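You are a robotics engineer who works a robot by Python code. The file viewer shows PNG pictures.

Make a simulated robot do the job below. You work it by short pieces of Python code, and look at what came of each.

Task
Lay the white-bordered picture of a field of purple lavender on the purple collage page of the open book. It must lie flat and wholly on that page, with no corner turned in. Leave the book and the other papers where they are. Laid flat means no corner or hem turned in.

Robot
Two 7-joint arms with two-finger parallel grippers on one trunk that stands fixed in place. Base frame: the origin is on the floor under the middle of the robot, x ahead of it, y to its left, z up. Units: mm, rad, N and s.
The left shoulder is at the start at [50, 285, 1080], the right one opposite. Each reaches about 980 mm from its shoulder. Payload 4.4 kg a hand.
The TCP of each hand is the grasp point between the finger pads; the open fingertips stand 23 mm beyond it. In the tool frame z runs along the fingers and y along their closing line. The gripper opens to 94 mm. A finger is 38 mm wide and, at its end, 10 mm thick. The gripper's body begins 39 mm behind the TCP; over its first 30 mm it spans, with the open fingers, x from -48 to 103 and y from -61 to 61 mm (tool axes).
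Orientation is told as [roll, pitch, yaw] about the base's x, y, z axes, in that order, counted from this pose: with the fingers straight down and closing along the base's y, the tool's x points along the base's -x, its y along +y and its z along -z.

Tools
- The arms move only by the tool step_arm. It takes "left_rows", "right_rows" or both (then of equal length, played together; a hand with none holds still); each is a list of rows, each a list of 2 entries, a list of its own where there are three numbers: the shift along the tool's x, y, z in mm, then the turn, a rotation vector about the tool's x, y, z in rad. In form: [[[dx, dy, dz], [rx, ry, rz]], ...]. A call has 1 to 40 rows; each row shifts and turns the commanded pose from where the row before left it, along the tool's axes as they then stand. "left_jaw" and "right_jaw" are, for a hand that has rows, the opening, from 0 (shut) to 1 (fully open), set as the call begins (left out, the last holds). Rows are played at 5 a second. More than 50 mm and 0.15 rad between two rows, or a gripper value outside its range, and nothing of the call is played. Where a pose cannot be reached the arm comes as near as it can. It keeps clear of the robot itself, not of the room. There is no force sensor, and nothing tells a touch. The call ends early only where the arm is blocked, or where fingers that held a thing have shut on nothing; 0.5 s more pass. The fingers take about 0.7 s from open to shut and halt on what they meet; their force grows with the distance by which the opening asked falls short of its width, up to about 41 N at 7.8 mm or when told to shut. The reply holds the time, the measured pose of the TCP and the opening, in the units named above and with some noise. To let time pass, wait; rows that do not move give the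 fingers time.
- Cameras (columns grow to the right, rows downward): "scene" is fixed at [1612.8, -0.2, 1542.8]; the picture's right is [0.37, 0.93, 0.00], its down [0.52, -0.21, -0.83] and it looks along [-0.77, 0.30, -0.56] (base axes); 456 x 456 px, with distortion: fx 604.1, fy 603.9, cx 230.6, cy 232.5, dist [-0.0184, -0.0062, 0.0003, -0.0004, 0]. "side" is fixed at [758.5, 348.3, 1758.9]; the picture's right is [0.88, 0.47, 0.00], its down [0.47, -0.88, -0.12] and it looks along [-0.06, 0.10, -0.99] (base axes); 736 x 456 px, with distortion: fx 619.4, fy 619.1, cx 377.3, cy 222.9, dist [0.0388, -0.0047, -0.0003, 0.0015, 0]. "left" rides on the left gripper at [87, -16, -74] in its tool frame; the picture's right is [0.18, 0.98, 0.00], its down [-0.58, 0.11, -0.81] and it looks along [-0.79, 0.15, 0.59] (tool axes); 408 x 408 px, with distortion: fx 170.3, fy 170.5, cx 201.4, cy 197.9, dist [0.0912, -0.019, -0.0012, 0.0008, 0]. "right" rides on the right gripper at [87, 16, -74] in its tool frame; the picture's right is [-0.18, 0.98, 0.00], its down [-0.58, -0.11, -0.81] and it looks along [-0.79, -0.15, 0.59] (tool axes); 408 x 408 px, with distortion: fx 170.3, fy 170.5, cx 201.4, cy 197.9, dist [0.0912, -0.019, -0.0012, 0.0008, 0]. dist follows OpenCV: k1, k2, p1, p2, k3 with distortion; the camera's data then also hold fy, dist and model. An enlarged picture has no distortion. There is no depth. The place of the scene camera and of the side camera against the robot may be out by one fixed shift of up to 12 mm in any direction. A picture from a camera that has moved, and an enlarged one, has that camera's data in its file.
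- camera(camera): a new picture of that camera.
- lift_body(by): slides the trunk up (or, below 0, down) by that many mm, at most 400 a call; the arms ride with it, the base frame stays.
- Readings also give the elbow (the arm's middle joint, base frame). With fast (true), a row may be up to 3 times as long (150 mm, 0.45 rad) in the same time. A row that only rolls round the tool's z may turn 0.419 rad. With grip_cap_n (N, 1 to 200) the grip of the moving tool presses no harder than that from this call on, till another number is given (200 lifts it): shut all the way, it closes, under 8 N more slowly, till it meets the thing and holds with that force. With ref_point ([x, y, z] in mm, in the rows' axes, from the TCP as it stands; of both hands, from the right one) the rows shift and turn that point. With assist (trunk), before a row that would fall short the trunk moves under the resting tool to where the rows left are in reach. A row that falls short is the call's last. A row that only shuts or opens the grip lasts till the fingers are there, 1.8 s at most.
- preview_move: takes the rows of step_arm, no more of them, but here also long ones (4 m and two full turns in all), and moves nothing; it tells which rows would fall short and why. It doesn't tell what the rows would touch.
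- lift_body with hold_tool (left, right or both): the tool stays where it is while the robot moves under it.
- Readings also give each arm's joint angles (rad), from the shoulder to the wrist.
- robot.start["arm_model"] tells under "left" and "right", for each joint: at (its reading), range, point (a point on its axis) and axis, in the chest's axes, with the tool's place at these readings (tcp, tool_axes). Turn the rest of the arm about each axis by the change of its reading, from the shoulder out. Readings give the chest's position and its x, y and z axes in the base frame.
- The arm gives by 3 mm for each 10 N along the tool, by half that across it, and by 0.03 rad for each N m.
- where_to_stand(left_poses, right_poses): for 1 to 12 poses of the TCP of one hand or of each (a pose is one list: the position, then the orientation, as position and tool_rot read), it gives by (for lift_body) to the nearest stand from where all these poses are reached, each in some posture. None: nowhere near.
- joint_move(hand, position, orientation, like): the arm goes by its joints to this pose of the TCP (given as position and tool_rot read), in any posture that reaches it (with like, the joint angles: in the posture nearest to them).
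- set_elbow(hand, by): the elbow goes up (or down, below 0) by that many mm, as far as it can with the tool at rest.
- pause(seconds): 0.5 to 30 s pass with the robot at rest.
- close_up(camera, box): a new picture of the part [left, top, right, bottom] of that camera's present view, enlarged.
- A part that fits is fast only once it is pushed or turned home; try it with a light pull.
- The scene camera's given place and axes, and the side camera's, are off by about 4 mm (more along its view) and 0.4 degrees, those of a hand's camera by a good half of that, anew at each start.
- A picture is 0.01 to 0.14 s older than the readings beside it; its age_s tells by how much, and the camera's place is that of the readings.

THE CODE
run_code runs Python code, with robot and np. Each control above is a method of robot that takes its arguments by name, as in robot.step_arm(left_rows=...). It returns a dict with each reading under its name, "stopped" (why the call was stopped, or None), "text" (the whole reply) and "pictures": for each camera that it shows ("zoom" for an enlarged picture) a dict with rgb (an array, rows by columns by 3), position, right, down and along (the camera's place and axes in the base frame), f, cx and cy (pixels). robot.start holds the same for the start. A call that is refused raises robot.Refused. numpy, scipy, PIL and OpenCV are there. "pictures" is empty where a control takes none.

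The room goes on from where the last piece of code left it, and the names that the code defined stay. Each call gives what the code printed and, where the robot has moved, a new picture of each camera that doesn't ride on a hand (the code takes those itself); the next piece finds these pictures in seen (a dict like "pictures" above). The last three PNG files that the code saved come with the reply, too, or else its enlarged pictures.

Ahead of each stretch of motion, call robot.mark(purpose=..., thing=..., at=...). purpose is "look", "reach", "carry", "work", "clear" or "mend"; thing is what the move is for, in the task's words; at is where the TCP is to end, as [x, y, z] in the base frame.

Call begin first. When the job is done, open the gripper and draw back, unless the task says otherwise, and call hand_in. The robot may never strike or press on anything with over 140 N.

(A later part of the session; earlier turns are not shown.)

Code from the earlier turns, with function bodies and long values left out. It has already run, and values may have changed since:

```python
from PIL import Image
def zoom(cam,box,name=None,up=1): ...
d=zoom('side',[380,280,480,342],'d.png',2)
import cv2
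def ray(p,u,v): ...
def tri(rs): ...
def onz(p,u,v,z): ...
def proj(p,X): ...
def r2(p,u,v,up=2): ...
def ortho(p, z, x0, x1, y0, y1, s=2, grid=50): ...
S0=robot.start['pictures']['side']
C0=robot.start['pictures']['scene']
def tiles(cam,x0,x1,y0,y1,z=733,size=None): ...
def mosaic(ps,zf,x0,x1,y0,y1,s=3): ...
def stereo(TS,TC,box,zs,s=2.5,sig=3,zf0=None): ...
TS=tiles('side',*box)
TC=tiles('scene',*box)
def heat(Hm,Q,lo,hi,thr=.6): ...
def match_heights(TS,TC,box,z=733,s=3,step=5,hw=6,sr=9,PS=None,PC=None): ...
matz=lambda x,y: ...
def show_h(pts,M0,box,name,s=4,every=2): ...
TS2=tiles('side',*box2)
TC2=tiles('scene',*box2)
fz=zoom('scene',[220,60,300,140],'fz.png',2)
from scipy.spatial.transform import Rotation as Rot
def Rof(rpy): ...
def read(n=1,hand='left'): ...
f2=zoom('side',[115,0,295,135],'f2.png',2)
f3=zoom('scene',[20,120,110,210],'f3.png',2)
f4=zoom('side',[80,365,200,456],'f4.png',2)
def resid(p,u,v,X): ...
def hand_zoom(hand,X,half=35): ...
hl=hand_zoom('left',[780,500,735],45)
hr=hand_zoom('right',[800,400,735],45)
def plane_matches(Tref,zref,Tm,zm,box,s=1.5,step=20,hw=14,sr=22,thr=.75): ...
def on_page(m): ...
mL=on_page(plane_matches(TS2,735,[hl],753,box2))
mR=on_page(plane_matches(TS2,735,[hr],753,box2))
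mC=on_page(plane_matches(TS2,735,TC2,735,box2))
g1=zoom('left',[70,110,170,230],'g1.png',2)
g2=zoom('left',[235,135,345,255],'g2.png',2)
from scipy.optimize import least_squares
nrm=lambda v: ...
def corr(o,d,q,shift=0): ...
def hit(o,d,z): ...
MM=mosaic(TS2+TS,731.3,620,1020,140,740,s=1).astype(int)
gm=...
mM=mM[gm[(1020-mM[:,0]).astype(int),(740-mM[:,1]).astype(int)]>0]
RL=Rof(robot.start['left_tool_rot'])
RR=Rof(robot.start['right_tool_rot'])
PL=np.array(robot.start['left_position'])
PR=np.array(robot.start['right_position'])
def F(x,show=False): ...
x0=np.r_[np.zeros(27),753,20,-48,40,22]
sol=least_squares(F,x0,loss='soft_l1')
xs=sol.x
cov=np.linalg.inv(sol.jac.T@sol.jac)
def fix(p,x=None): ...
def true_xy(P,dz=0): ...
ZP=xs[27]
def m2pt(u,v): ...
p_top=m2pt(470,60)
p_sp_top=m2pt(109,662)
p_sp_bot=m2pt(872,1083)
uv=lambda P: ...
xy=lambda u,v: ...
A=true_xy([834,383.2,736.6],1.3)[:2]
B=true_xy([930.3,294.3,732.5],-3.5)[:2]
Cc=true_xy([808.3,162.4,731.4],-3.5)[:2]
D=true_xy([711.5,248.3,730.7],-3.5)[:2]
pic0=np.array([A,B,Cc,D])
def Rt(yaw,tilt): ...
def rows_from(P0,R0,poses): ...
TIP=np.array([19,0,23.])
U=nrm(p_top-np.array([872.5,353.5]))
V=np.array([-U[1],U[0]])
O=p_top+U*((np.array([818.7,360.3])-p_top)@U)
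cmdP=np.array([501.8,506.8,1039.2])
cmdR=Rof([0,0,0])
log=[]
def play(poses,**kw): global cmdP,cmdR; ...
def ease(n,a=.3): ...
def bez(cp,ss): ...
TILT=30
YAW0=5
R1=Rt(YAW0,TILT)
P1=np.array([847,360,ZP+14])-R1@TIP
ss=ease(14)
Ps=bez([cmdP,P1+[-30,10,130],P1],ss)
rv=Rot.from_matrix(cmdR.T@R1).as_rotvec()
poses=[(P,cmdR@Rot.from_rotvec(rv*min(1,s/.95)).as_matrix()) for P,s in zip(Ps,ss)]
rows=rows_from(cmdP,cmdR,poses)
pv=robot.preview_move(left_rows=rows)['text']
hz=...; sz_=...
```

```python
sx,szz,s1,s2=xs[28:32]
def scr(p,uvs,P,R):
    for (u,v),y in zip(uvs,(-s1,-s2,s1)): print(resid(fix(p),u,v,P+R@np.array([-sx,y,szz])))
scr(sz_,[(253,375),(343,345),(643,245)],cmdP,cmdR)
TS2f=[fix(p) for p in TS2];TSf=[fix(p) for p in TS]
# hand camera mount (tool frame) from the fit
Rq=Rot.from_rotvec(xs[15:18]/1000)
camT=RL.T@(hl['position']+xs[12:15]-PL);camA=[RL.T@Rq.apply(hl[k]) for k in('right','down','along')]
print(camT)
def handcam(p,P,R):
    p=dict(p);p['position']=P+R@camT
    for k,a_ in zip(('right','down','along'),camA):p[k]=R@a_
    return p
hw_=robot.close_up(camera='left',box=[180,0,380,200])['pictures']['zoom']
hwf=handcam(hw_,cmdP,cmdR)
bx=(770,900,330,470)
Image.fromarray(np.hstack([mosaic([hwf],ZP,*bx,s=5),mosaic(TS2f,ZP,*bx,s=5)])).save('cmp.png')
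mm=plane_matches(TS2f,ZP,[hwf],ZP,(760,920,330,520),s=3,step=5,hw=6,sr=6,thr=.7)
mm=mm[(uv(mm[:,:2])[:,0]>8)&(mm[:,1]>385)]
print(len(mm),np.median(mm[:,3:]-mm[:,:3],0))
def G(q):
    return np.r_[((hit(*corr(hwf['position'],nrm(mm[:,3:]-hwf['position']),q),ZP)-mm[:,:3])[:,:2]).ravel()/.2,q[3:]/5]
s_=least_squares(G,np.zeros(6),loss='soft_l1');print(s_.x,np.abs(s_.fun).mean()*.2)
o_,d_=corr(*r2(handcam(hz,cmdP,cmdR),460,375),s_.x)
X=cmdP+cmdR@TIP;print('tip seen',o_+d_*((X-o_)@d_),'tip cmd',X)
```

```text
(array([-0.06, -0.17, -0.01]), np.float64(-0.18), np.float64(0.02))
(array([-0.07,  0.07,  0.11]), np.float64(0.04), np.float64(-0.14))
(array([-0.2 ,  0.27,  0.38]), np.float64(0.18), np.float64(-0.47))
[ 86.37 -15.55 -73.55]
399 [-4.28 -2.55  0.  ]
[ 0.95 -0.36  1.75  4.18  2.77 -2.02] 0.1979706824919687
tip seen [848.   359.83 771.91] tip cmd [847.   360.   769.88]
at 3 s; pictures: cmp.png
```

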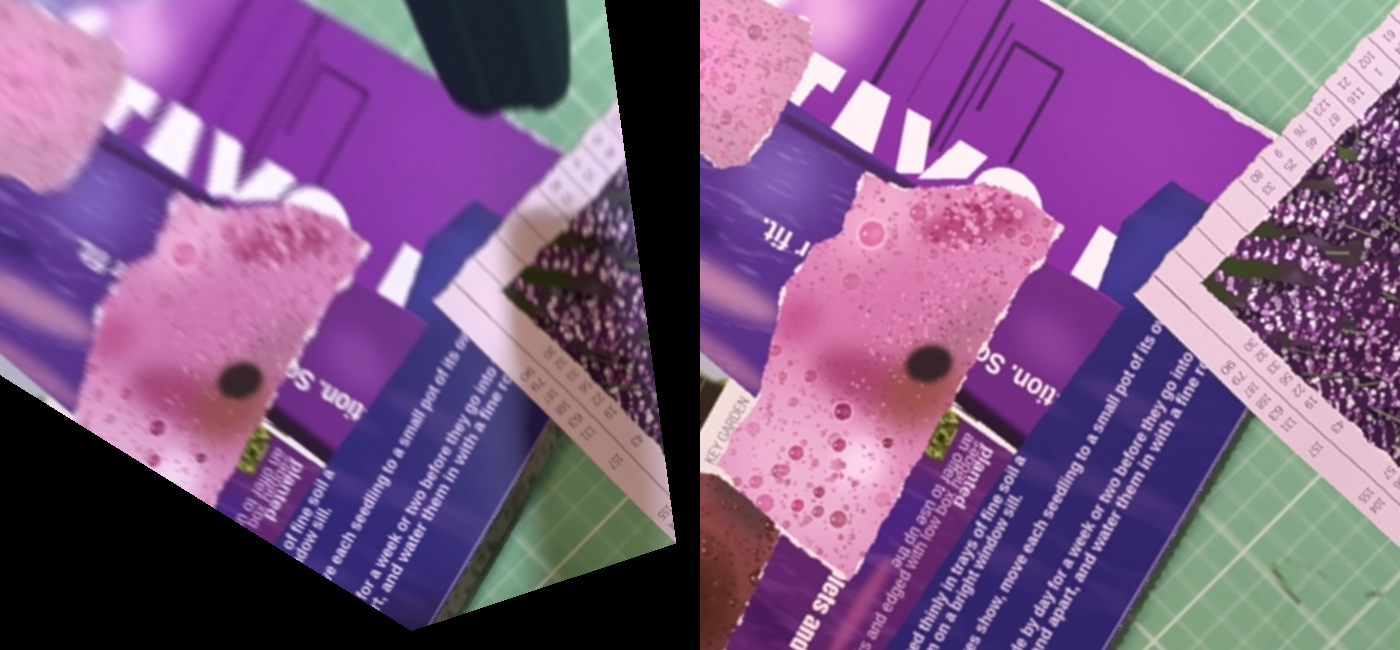

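```python
def pnp(P,R,boxpx=[180,0,380,200],bx=None,mask=None,q0=None):
    z=robot.close_up(camera='left',box=boxpx)['pictures']['zoom']
    off=np.array([1,-.4,1.75]) if q0 is None else q0
    f=handcam(z,P+off,R)
    bx=bx or (P[0]-95,P[0]+70,P[1]-60,P[1]+160)
    m=plane_matches(TS2f,ZP,[f],ZP,bx,s=3,step=5,hw=6,sr=7,thr=.7)
    w_=uv(m[:,:2]);m=m[(w_[:,0]>8)&(w_[:,0]<276)&(w_[:,1]<205)&(w_[:,1]>8)&(m[:,1]>P[1]+25-np.clip(P[0]-15-m[:,0],0,200)*.5)]
    def G(q): return np.r_[((hit(*corr(f['position'],nrm(m[:,3:]-f['position']),q),ZP)-m[:,:3])[:,:2]).ravel()/.2,q[3:]/5]
    s=least_squares(G,np.zeros(6),loss='cauchy')
    tip=f['position']+s.x[:3]+Rot.from_rotvec(s.x[3:]/1000).apply(R@(TIP-camT))
    print('pnp n',len(m),'res',round(np.median(np.abs(s.fun))*.2,2),'rot',s.x[3:],'tip',tip,'tip-cmd',tip-(P+R@TIP),'gap',round(tip[2]-ZP,2))
    return tip
pnp(cmdP,cmdR)
P0_=cmdP.copy()
r=play([(P0_+np.array([-.5,0,-15.2])*s,cmdR) for s in (.25,.6,.85,.96,1)])
pnp(cmdP,cmdR)
hz2=zoom('left',[155,100,245,190],'hz.png',2)
sz2=zoom('scene',[215,260,305,350],'sz.png',2)
```

```text
pnp n 426 res 0.07 rot [ 4.42  2.7  -1.72] tip [847.93 359.65 771.4 ] tip-cmd [ 0.93 -0.35  1.52] gap 15.52
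t: 4.8
left_position: [850.3, 359.9, 786.2]
left_tool_rot: [0.002, -0.523, 0.083]
left_width: 0.1
left_joint angles: [1.124, 0.52, -1.044, 0.99, 0.85, -1.124, 0.501]
left_elbow: [389.4, 477.8, 930.6]
right_position: [584.2, 81.5, 1002.8]
right_tool_rot: [0.001, -0.001, 0.001]
right_width: 94.3
right_joint angles: [1.641, 0.077, -1.454, 1.396, -1.524, 1.702, -1.813]
right_elbow: [471.6, -295.8, 1112.3]
left joints allow a turn about the tool's z of: [3.665, -3.316]
trunk travel left (down, up): [-160.0, 404.0]
chest position: [-0.2, -1.0, 1079.2]
chest axes: [[1.0, 0.0, 0.0003], [0.0, 1.0, 0.0001], [-0.0003, -0.0001, 1.0]]
stopped None cmd [851.44 360.43 784.1 ] err [-1.14 -0.53  2.1 ]
pnp n 390 res 0.09 rot [ 4.5   2.09 -1.59] tip [847.72 359.5  756.84] tip-cmd [ 1.22 -0.5   2.16] gap 0.96
hz.png 777.4 210.3 438.7 (408, 408, 3)
sz.png 3056.3 78.9 -139.2 (456, 456, 3)
at 5 s; pictures: scene, side, hz.png, sz.png
```

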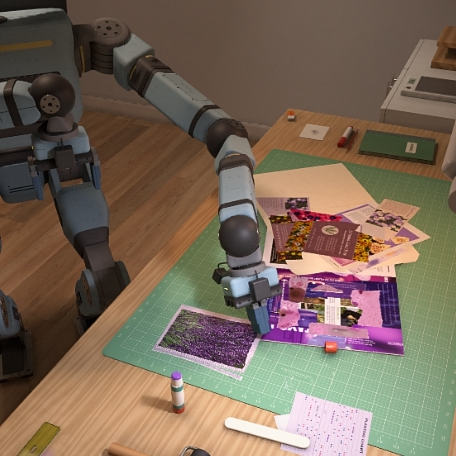

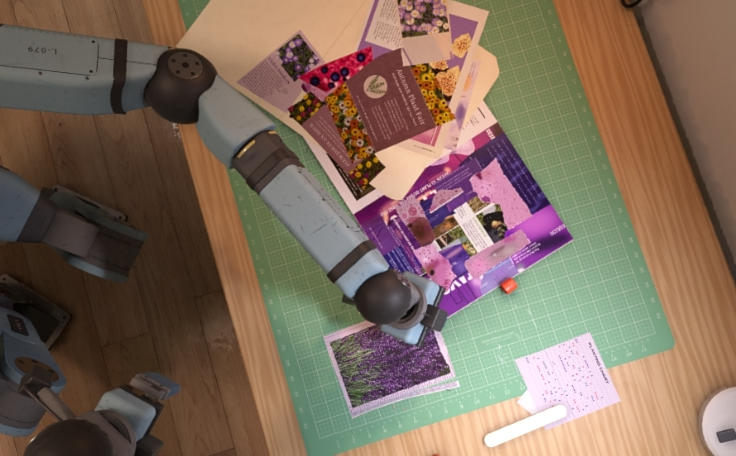

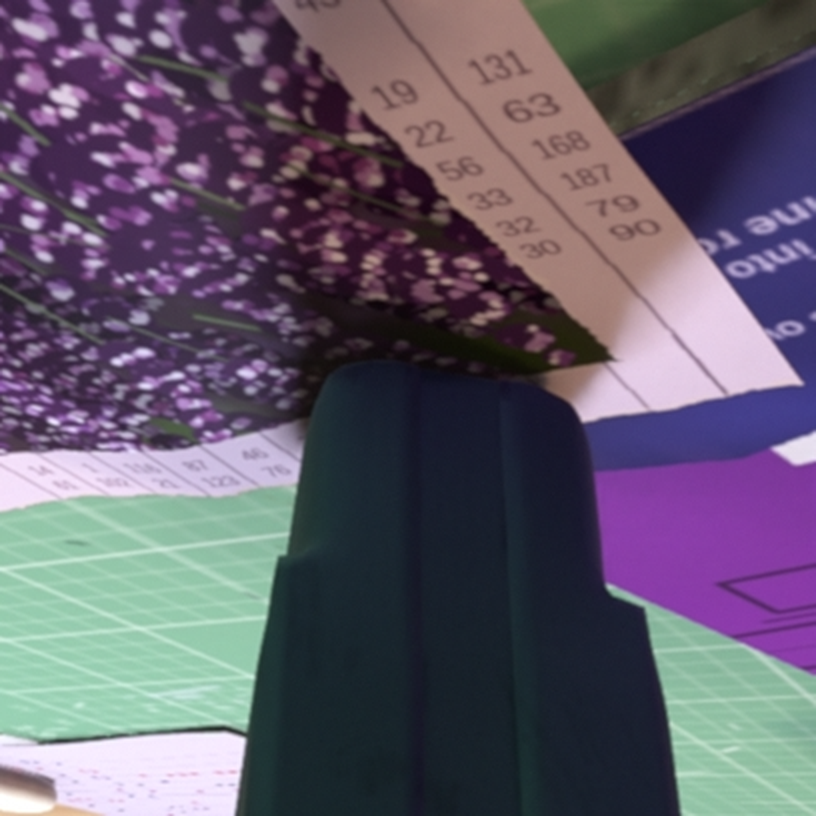

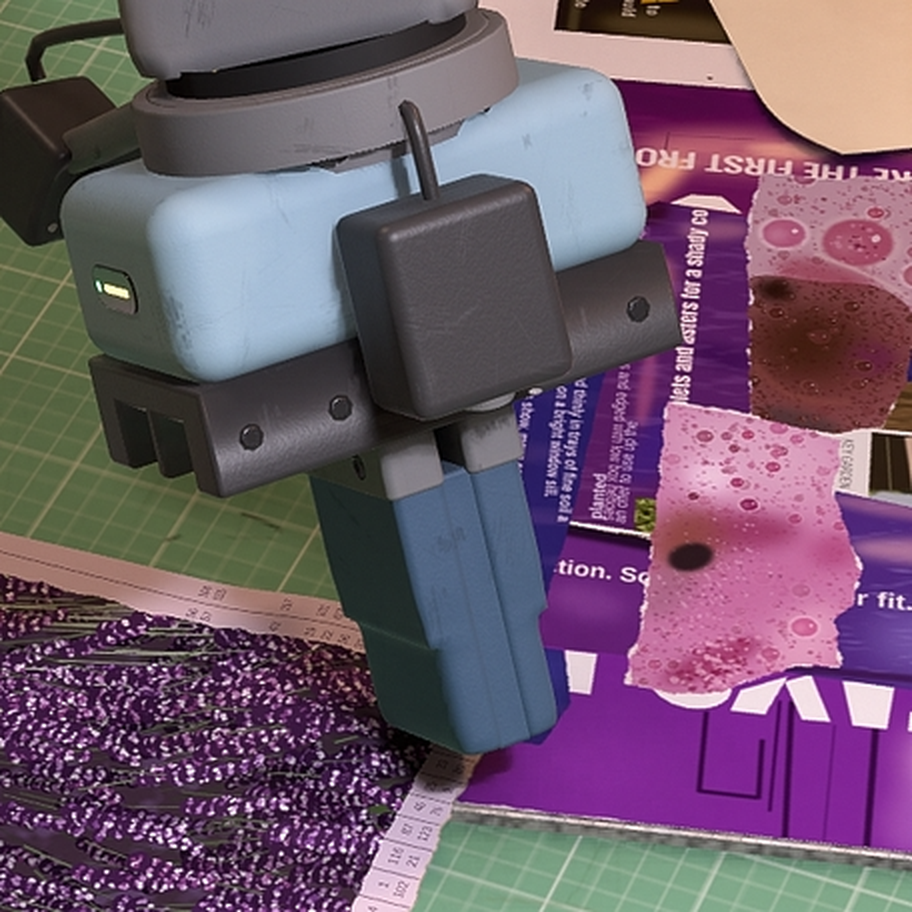

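```python
def rot2(a): a=np.radians(a);return np.array([[np.cos(a),-np.sin(a)],[np.sin(a),np.cos(a)]])
F0=np.array([847.7,359.5]);c0=pic0.mean(0)
ang0=np.degrees(np.arctan2(*((A-D)+(B-Cc))[::-1]));dA=np.degrees(np.arctan2(U[1],U[0]))-ang0
Fe=xy(140,106)+rot2(dA)@(F0-c0);print(ang0,dA,Fe)
dirv=lambda a:np.array([np.cos(np.radians(a)),np.sin(np.radians(a))])
CP=[F0,F0+100*dirv(107),Fe-75*dirv(70),Fe]
for s in np.linspace(0,1,11):
    Fp=bez(CP,[s])[0];print(round(s,1),Fp,uv(Fp+(pic0-F0)@rot2(dA*min(1,s/.6)).T).round(0).tolist())
C_cmd0=cmdP+cmdR@TIP
def slide_pose(s,dz):
    R=Rt(YAW0+dA*min(1,s/.6),TILT);return (C_cmd0+np.r_[bez(CP,[s])[0]-F0,dz]-R@TIP,R)
print(robot.preview_move(left_rows=rows_from(cmdP,cmdR,[slide_pose(s,-.4) for s in np.linspace(.05,1,20)]))['text'])
robot.mark(purpose='carry',thing='white-bordered picture of purple lavender',at=slide_pose(1,-.4)[0].tolist())
S_now=.14
r=play([slide_pose(s*S_now,-.4) for s in ease(6,.4)])
tip=pnp(cmdP,cmdR)
h1=robot.camera(camera='left')['pictures']['left']
Image.fromarray(h1['rgb'][:230]).resize((1224,690),Image.LANCZOS).save('h.png')
hz3=zoom('left',[155,100,245,190],'hz.png',2)
sz3=zoom('scene',[160,250,310,400],'sz.png',2)
```

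```text
47.22473747481668 12.256226350159608 [842.37 598.06]
0.0 [847.7 359.5] [[31.0, 42.0], [3.0, -85.0], [-170.0, -46.0], [-145.0, 79.0]]
0.1 [840.98 382.87] [[47.0, 60.0], [24.0, -67.0], [-151.0, -35.0], [-130.0, 91.0]]
0.2 [835.15 406.47] [[64.0, 78.0], [45.0, -51.0], [-131.0, -24.0], [-115.0, 102.0]]
0.3 [830.37 430.32] [[81.0, 94.0], [67.0, -34.0], [-110.0, -15.0], [-98.0, 113.0]]
0.4 [826.85 454.37] [[99.0, 110.0], [90.0, -19.0], [-87.0, -5.0], [-80.0, 122.0]]
0.5 [824.81 478.6 ] [[118.0, 125.0], [113.0, -5.0], [-64.0, 3.0], [-61.0, 130.0]]
0.6 [824.45 502.91] [[138.0, 138.0], [138.0, 8.0], [-39.0, 9.0], [-41.0, 137.0]]
0.7 [825.96 527.17] [[160.0, 149.0], [160.0, 19.0], [-18.0, 20.0], [-20.0, 148.0]]
0.8 [829.46 551.23] [[183.0, 158.0], [182.0, 29.0], [5.0, 29.0], [3.0, 157.0]]
0.9 [834.96 574.91] [[206.0, 165.0], [205.0, 36.0], [28.0, 37.0], [26.0, 165.0]]
1.0 [842.37 598.06] [[230.0, 171.0], [229.0, 41.0], [52.0, 42.0], [50.0, 170.0]]
every row is in reach
t: 6.4
left_position: [841.1, 392.8, 785.8]
left_tool_rot: [-0.001, -0.525, 0.138]
left_width: 0.1
left_joint angles: [1.105, 0.572, -1.025, 1.025, 0.843, -1.129, 0.531]
left_elbow: [376.9, 496.8, 926.4]
right_position: [584.0, 81.4, 1002.9]
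right_tool_rot: [0.001, -0.001, 0.001]
right_width: 94.3
right_joint angles: [1.641, 0.077, -1.454, 1.396, -1.524, 1.702, -1.813]
right_elbow: [471.6, -295.8, 1112.3]
left joints allow a turn about the tool's z of: [3.665, -3.491]
trunk travel left (down, up): [-160.0, 404.0]
chest position: [-0.3, -1.2, 1079.2]
chest axes: [[1.0, 0.0, 0.0005], [0.0, 1.0, 0.0003], [-0.0005, -0.0003, 1.0]]
stopped None cmd [842.24 393.46 783.7 ] err [-1.14 -0.66  2.1 ]
pnp n 442 res 0.09 rot [ 1.87 -0.71  0.9 ] tip [837.91 391.75 756.95] tip-cmd [ 0.57 -1.03  2.67] gap 1.07
hz.png 777.4 210.3 438.7 (408, 408, 3)
sz.png 1832.1 214.5 -53.1 (456, 456, 3)
at 6 s; pictures: scene, side, h.png, hz.png, sz.png
```

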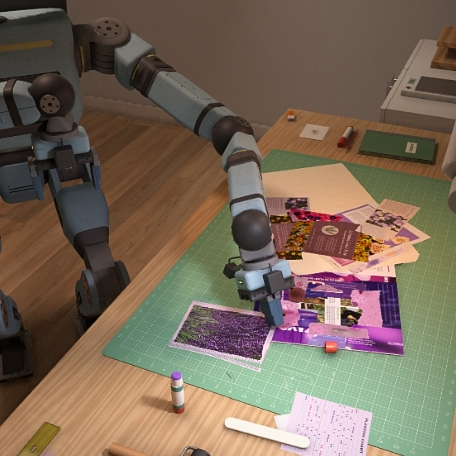

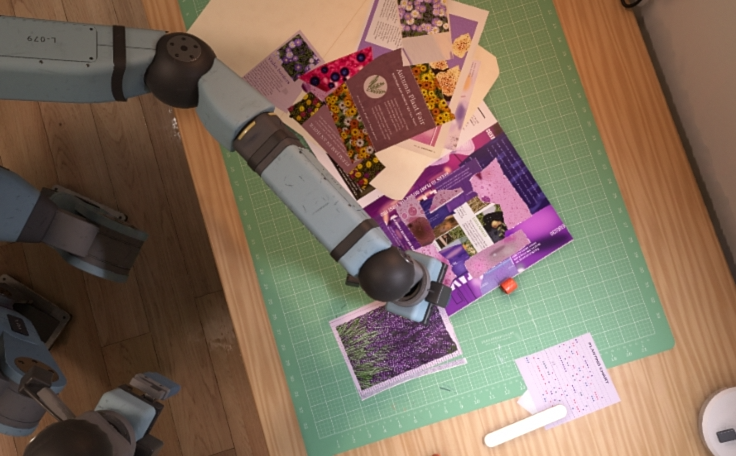

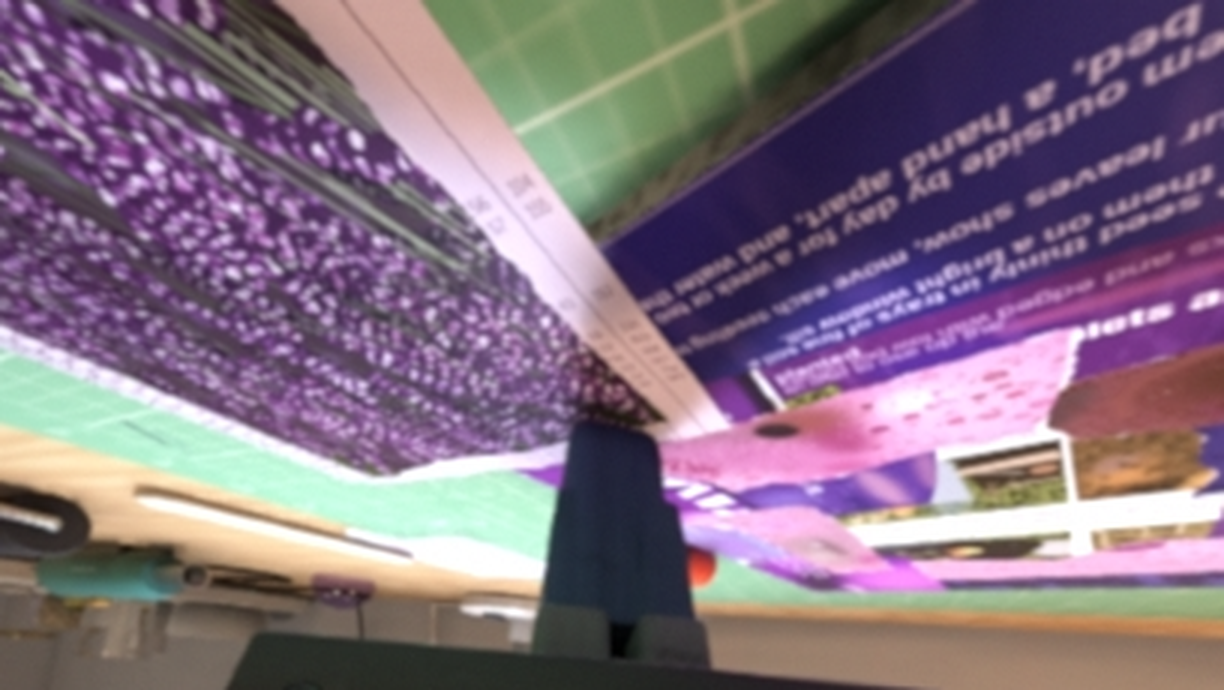

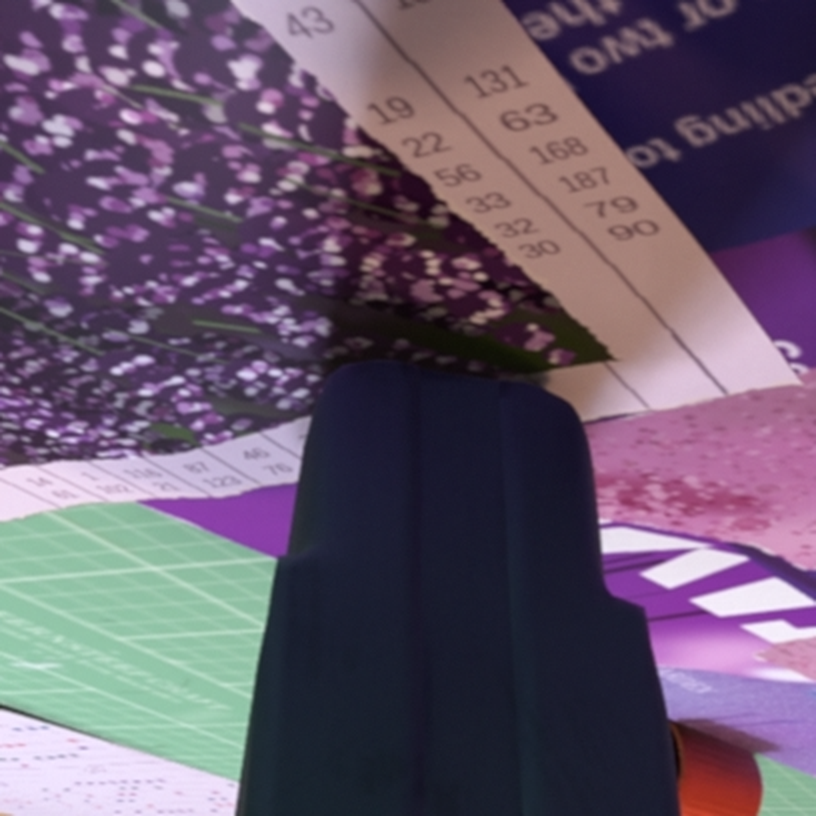

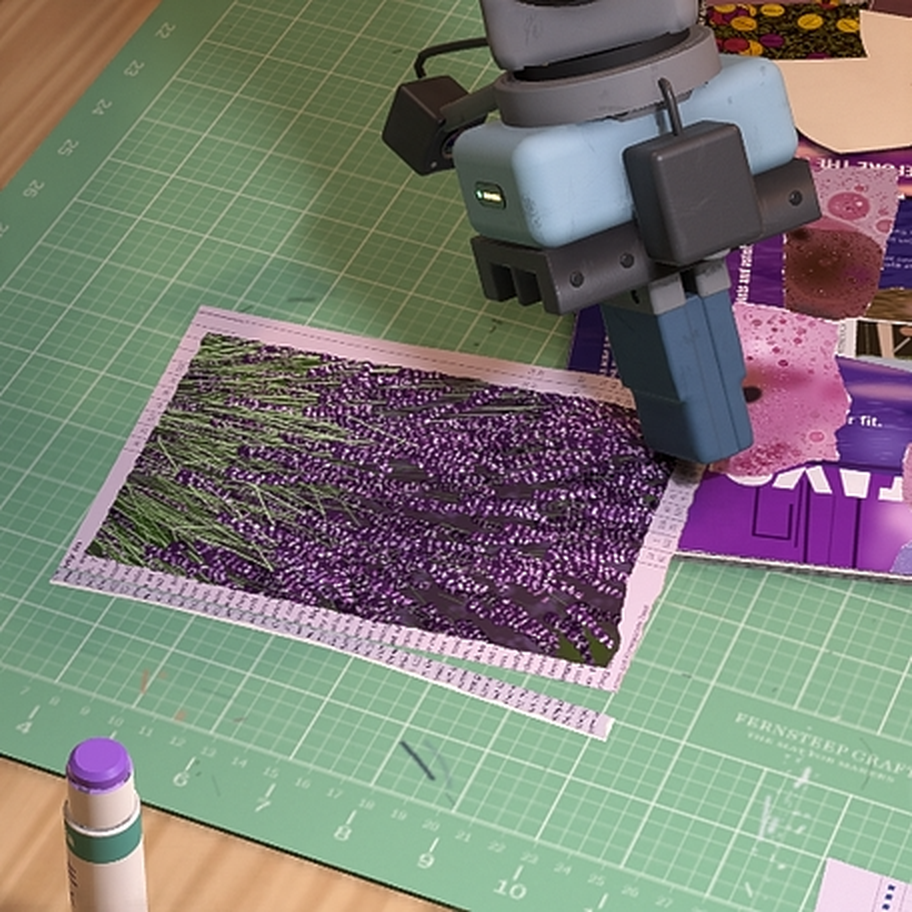

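```python
TCf=[fix(p) for p in TC]
def outline_now(bx,name,zref):
    T=[fix(p) for p in tiles('side',*bx)]
    M=mosaic(T,zref,*bx,s=4)
    b0=(690,960,140,400);Mref=mosaic(TSf,ZP-3.5,*b0,s=4)
    sift=cv2.SIFT_create(6000)
    msk=np.zeros(Mref.shape[:2],np.uint8);cv2.fillPoly(msk,[np.stack([(b0[3]-pic0[:,1])*4,(b0[1]-pic0[:,0])*4],1).astype(np.int32)],255)
    k0,d0=sift.detectAndCompute(cv2.cvtColor(Mref,cv2.COLOR_RGB2GRAY),msk);k1,d1=cv2.SIFT_create().detectAndCompute(cv2.cvtColor(M,cv2.COLOR_RGB2GRAY),None)
    ms=[m_ for m_,n_ in cv2.BFMatcher().knnMatch(d0,d1,2) if m_.distance<.7*n_.distance]
    w0=np.array([[b0[1]-(k0[m_.queryIdx].pt[1]+.5)/4,b0[3]-(k0[m_.queryIdx].pt[0]+.5)/4] for m_ in ms])
    w1=np.array([[bx[1]-(k1[m_.trainIdx].pt[1]+.5)/4,bx[3]-(k1[m_.trainIdx].pt[0]+.5)/4] for m_ in ms])
    Af,inl=cv2.estimateAffinePartial2D(w0,w1,ransacReprojThreshold=.7)
    out=full0@Af[:,:2].T+Af[:,2]
    print('n',inl.sum(),'turn',np.degrees(np.arctan2(Af[1,0],Af[0,0])),'scale',np.hypot(Af[0,0],Af[1,0]));print(uv(out).round(1).tolist())
    for p in out: cv2.circle(M,(int((bx[3]-p[1])*4),int((bx[1]-p[0])*4)),5,(255,0,0),1)
    Image.fromarray(M).save(name)
    return out
E1=true_xy([936.8,290,732.3],-3.5)[:2];E2=true_xy([943.2,283.5,732.2],-3.5)[:2];E3=true_xy([813.8,157.6,731.6],-3.5)[:2]
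full0=np.array([A,B,E1,E2,E3,D])
now=outline_now((690,960,170,440),'n.png',ZP-3.5)
k=zoom('side',[345,375,405,412],'k.png',2)
```

```text
n 3619 turn 3.105471113622011 scale 1.0008791751858053
[[52.8, 67.4], [31.8, -60.6], [31.8, -68.3], [29.9, -77.1], [-144.4, -38.7], [-125.0, 95.1]]
k.png 7616.6 396.9 -1865.7 (454, 736, 3)
at 6 s; pictures: n.png, k.png
```

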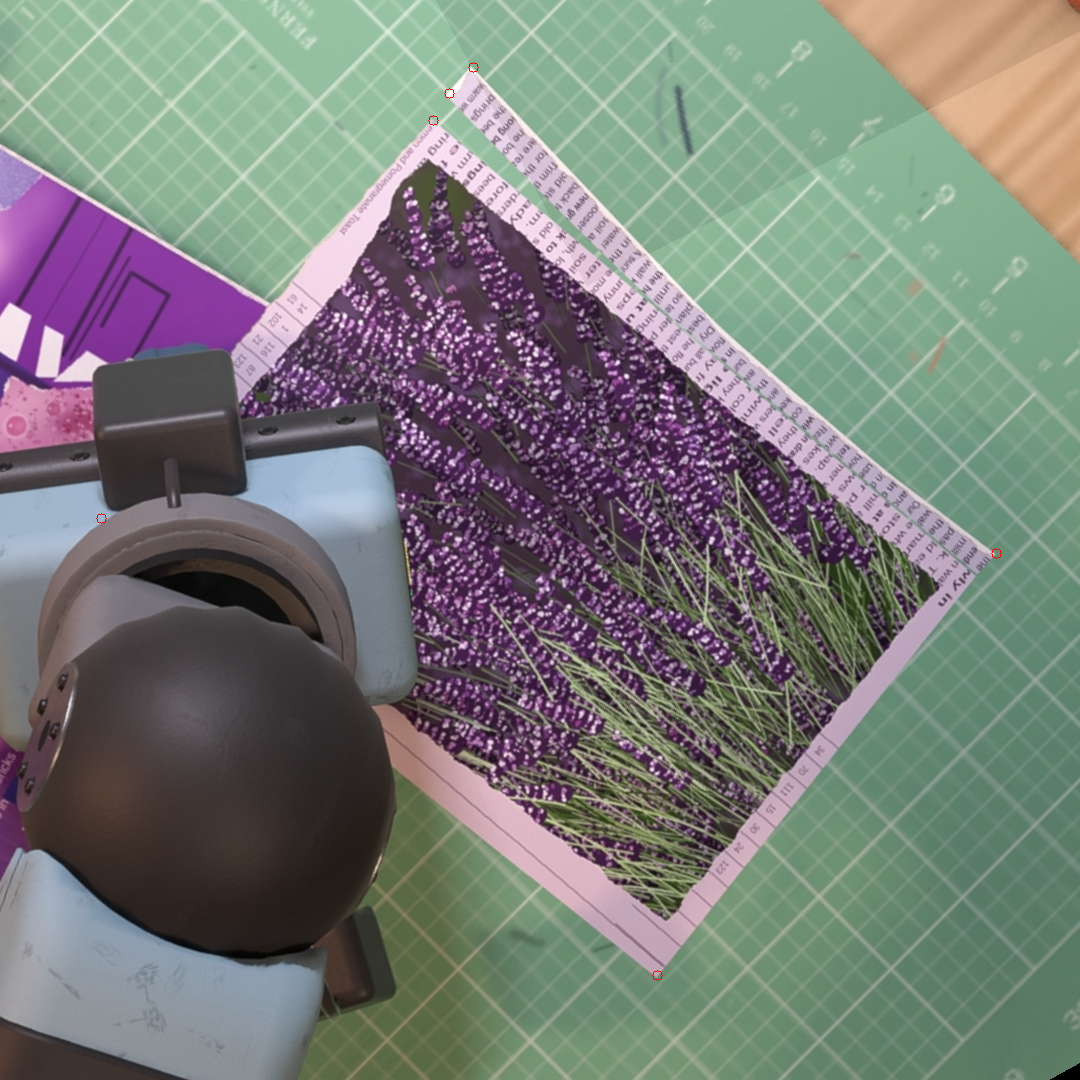

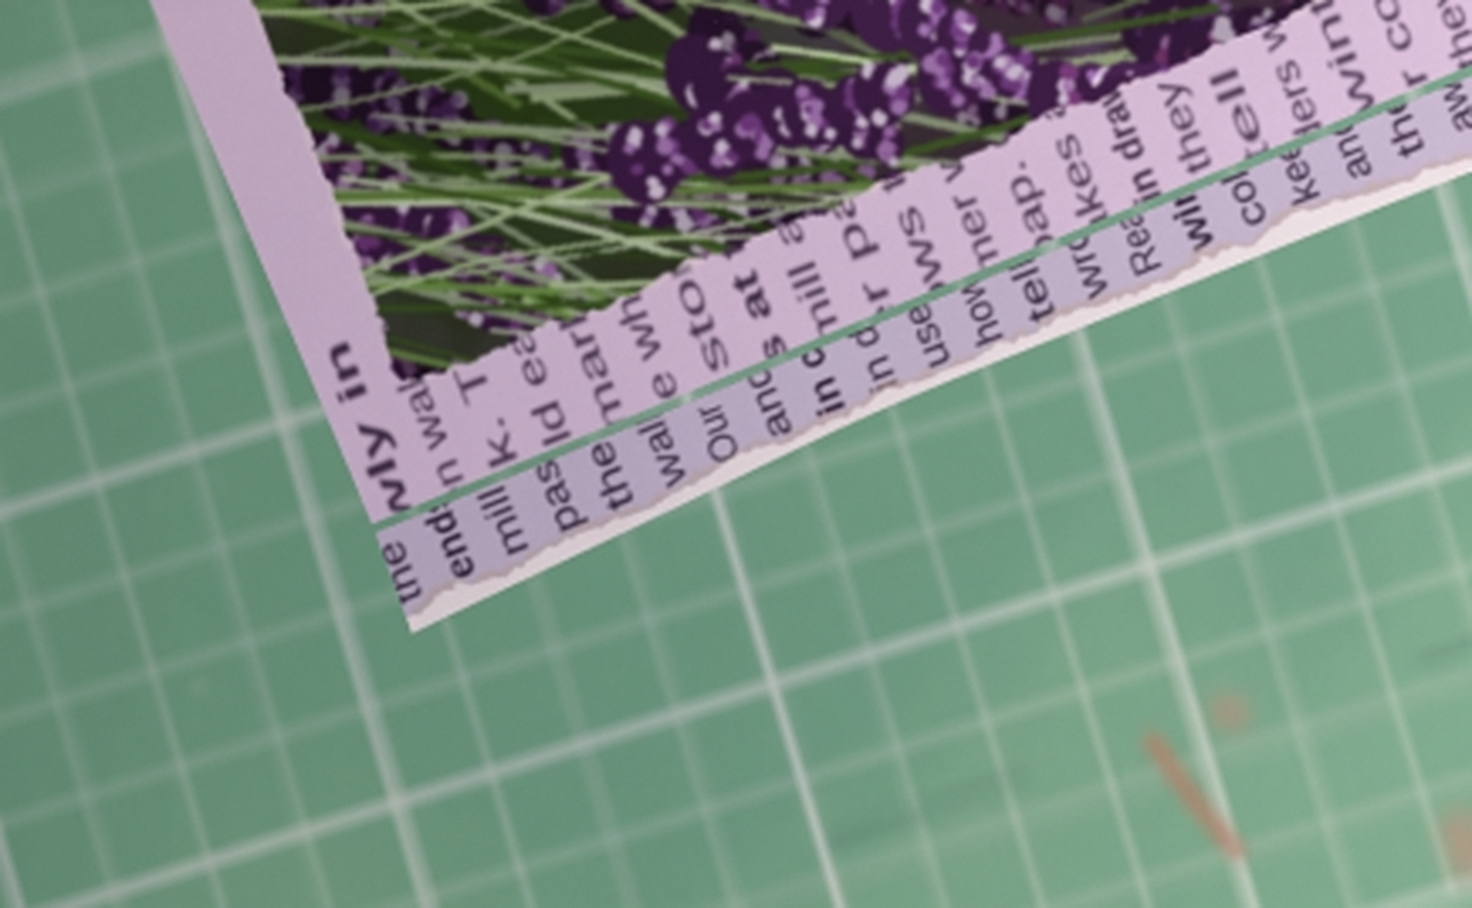

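```python
F1=tip[:2].copy();now1=now.copy();dB=dA-3.1
Fe=xy(231,177)+rot2(dB)@(F1-now1[0]);print(Fe)
CP2=[F1,F1+110*dirv(112),Fe-65*dirv(66),Fe]
yaw1=YAW0+dA*S_now/.6
C_cmd1=cmdP+cmdR@TIP
def slide2(s,dz=0):
    R=Rt(yaw1+dB*min(1,s/.9),TILT);return (C_cmd1+np.r_[bez(CP2,[s])[0]-F1,dz]-R@TIP,R)
for s in np.linspace(0,1,11):
    Fp=bez(CP2,[s])[0];print(round(s,1),Fp,uv(Fp+(now1[[0,3,4,5]]-F1)@rot2(dB*min(1,s/.9)).T).round(0).tolist())
robot.mark(purpose='carry',thing='white-bordered picture of purple lavender',at=slide2(1)[0].tolist())
S2=.5
r=play([slide2(s*S2) for s in ease(13,.25)])
tip=pnp(cmdP,cmdR)
h1=robot.camera(camera='left')['pictures']['left']
Image.fromarray(h1['rgb'][:230]).resize((1224,690),Image.LANCZOS).save('h.png')
now=outline_now((660,960,260,530),'n.png',ZP)
sz3=zoom('scene',[210,230,360,380],'sz.png',2)
```

```text
[837.55 602.42]
0.0 [837.91 391.75] [[53.0, 67.0], [30.0, -77.0], [-144.0, -39.0], [-125.0, 95.0]]
0.1 [830.15 412.16] [[66.0, 85.0], [46.0, -60.0], [-129.0, -25.0], [-112.0, 109.0]]
0.2 [823.38 432.92] [[80.0, 101.0], [62.0, -44.0], [-113.0, -12.0], [-98.0, 123.0]]
0.3 [817.88 454.05] [[95.0, 117.0], [80.0, -28.0], [-96.0, 1.0], [-84.0, 135.0]]
0.4 [814.   475.54] [[112.0, 132.0], [99.0, -14.0], [-78.0, 12.0], [-68.0, 147.0]]
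0.5 [812.18 497.29] [[129.0, 144.0], [119.0, -1.0], [-58.0, 21.0], [-51.0, 156.0]]
0.6 [812.79 519.11] [[148.0, 155.0], [140.0, 9.0], [-37.0, 29.0], [-32.0, 164.0]]
0.7 [815.99 540.69] [[168.0, 164.0], [163.0, 18.0], [-15.0, 34.0], [-12.0, 169.0]]
0.8 [821.59 561.79] [[188.0, 170.0], [186.0, 24.0], [8.0, 37.0], [8.0, 172.0]]
0.9 [829.   582.33] [[209.0, 174.0], [210.0, 28.0], [32.0, 38.0], [29.0, 173.0]]
1.0 [837.55 602.42] [[231.0, 177.0], [231.0, 31.0], [53.0, 41.0], [51.0, 176.0]]
t: 10.1
left_position: [816.7, 497.9, 786.9]
left_tool_rot: [0.002, -0.526, 0.223]
left_width: 0.1
left_joint angles: [1.065, 0.714, -0.983, 1.04, 0.888, -1.105, 0.492]
left_elbow: [342.2, 550.9, 932.9]
right_position: [584.0, 82.9, 1002.6]
right_tool_rot: [0.001, -0.003, 0.001]
right_width: 94.3
right_joint angles: [1.639, 0.077, -1.456, 1.396, -1.524, 1.702, -1.813]
right_elbow: [471.6, -295.8, 1112.3]
left joints allow a turn about the tool's z of: [3.665, -3.491]
trunk travel left (down, up): [-160.0, 404.0]
chest position: [-0.8, 0.4, 1080.0]
chest axes: [[1.0, 0.0, 0.0013], [0.0, 1.0, 0.0008], [-0.0013, -0.0008, 1.0]]
stopped None cmd [816.44 499.43 783.7 ] err [ 0.26 -1.53  3.2 ]
pnp n 161 res 0.14 rot [  5.04   1.56 -15.33] tip [813.73 488.   757.06] tip-cmd [  2.13 -10.32   2.78] gap 1.18
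n 3606 turn 13.730563906615465 scale 1.0013985158067595
[[119.0, 138.0], [122.0, 8.3], [123.4, 0.8], [123.2, -8.3], [-55.4, -2.6], [-61.0, 132.5]]
sz.png 1833.2 62.5 7.4 (456, 456, 3)
at 10 s; pictures: scene, side, h.png, n.png, sz.png
```

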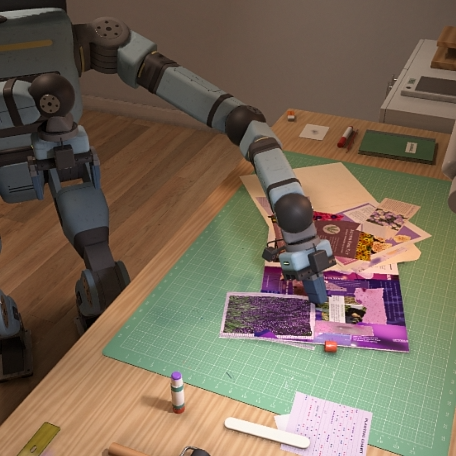

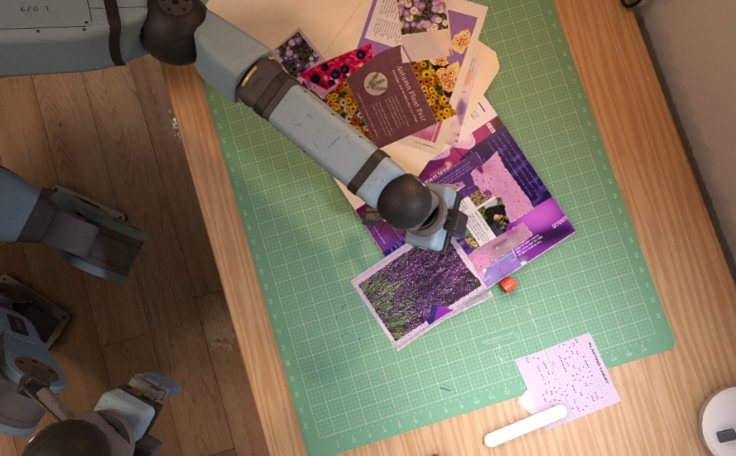

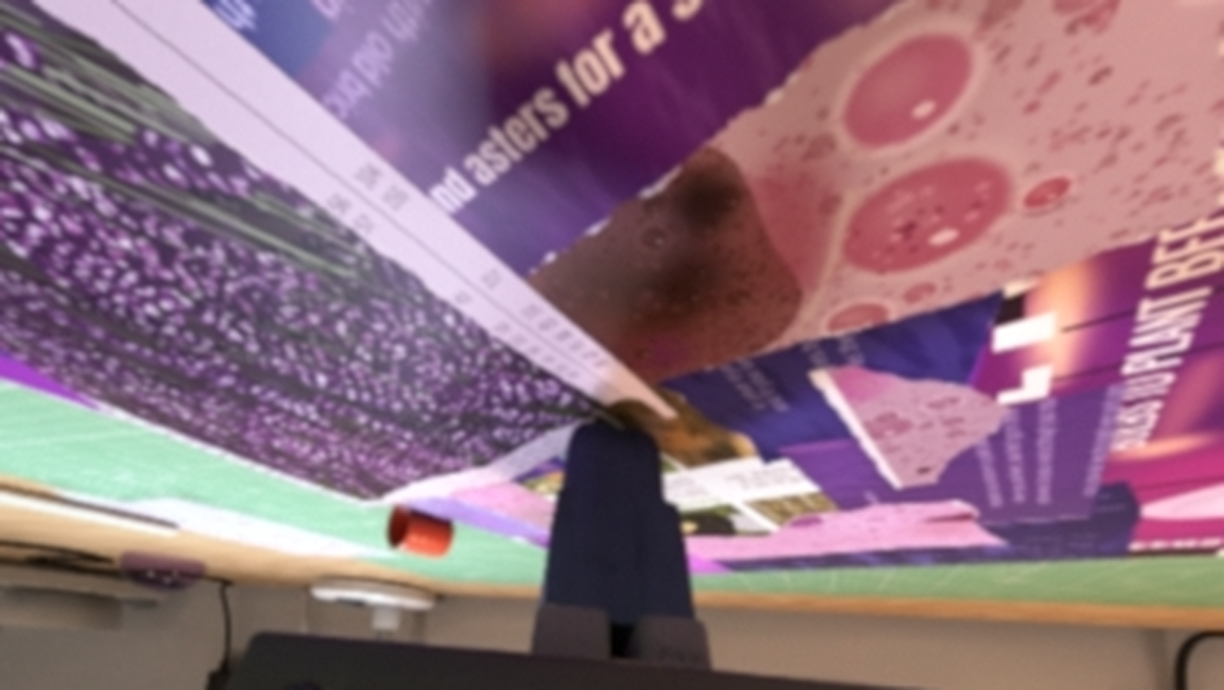

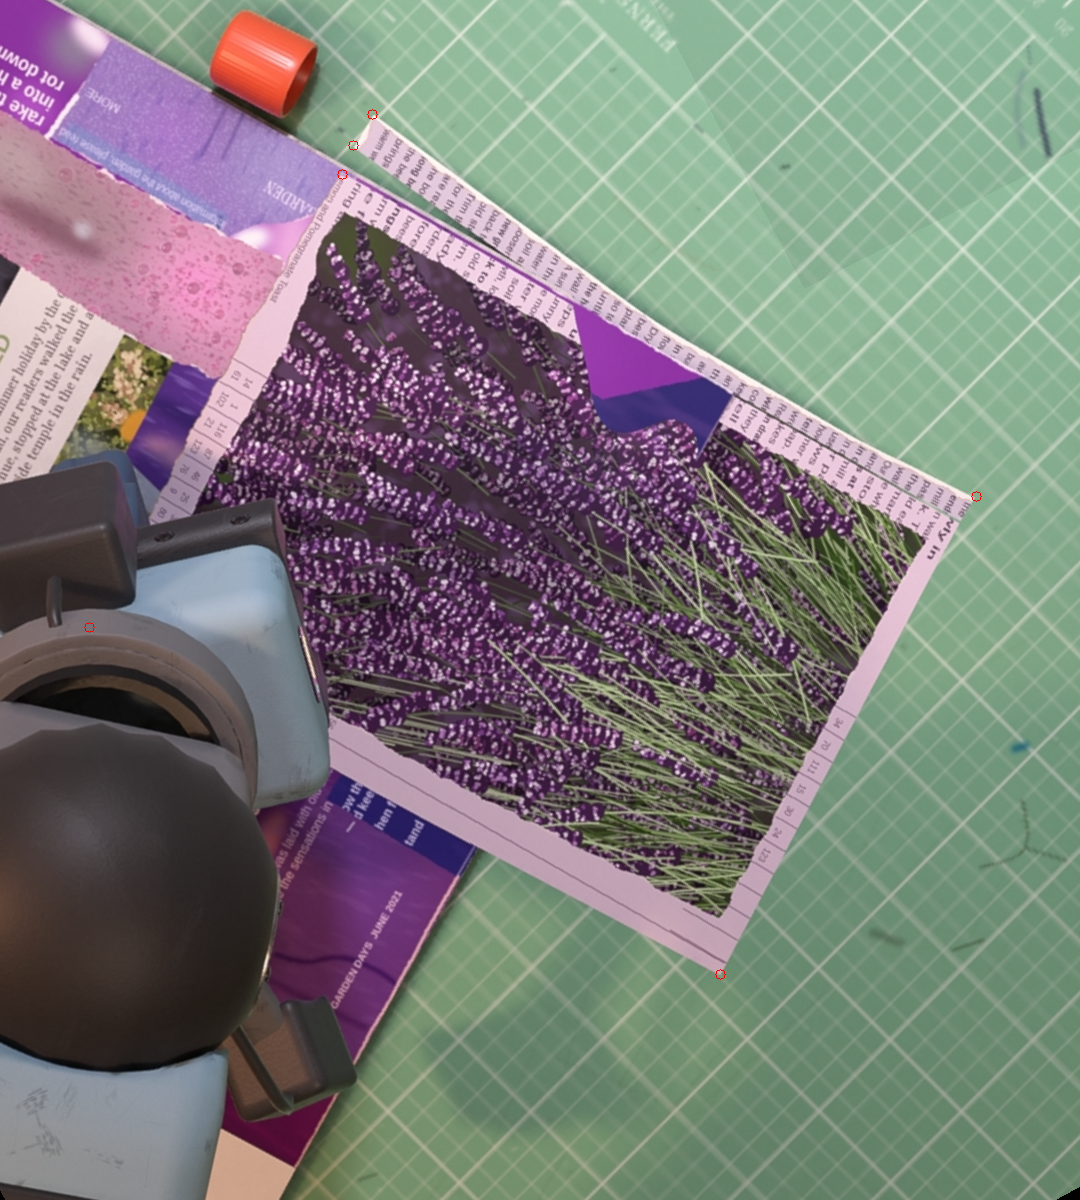

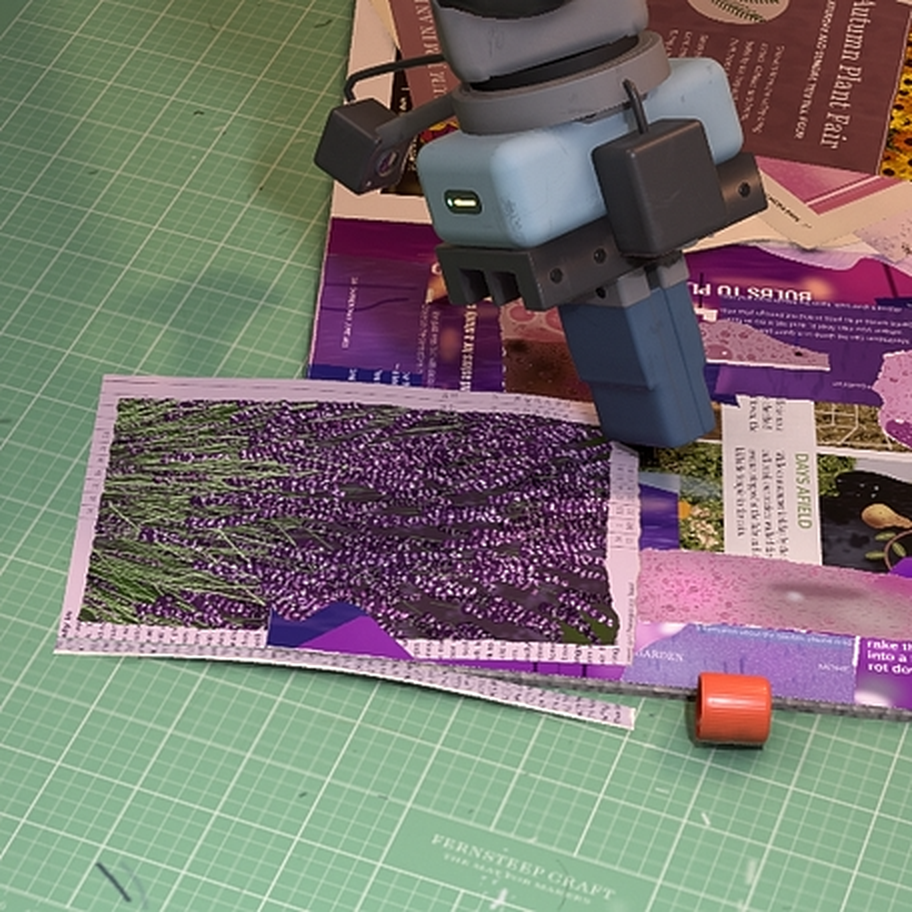

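```python
bx3=(700,960,260,530)
T3=tiles('side',*bx3);C3=tiles('scene',*bx3)
p3=match_heights(T3,C3,bx3,hw=3.5,step=4,sr=7);p3=p3[p3[:,3]<.7]
b3=(820,950,270,470)
M3=mosaic(T3,733,*b3,s=7)
im=(M3*.6).astype(np.uint8)
for p in p3:
    cv2.putText(im,'%.1f'%(p[2]-matz(p[0],p[1])),(int((b3[3]-p[1])*7)-10,int((b3[1]-p[0])*7)+4),0,.36,(255,255,0),1,cv2.LINE_AA)
Image.fromarray(im).save('hm.png')
k1=zoom('scene',[245,315,295,365],'k1.png',2)
k2=zoom('side',[405,290,475,334],'k2.png',2)
```

```text
k1.png 5487.3 -130.3 -749.5 (456, 456, 3)
k2.png 6396.3 -278.3 -692.3 (454, 736, 3)
at 10 s; pictures: hm.png, k1.png, k2.png
```

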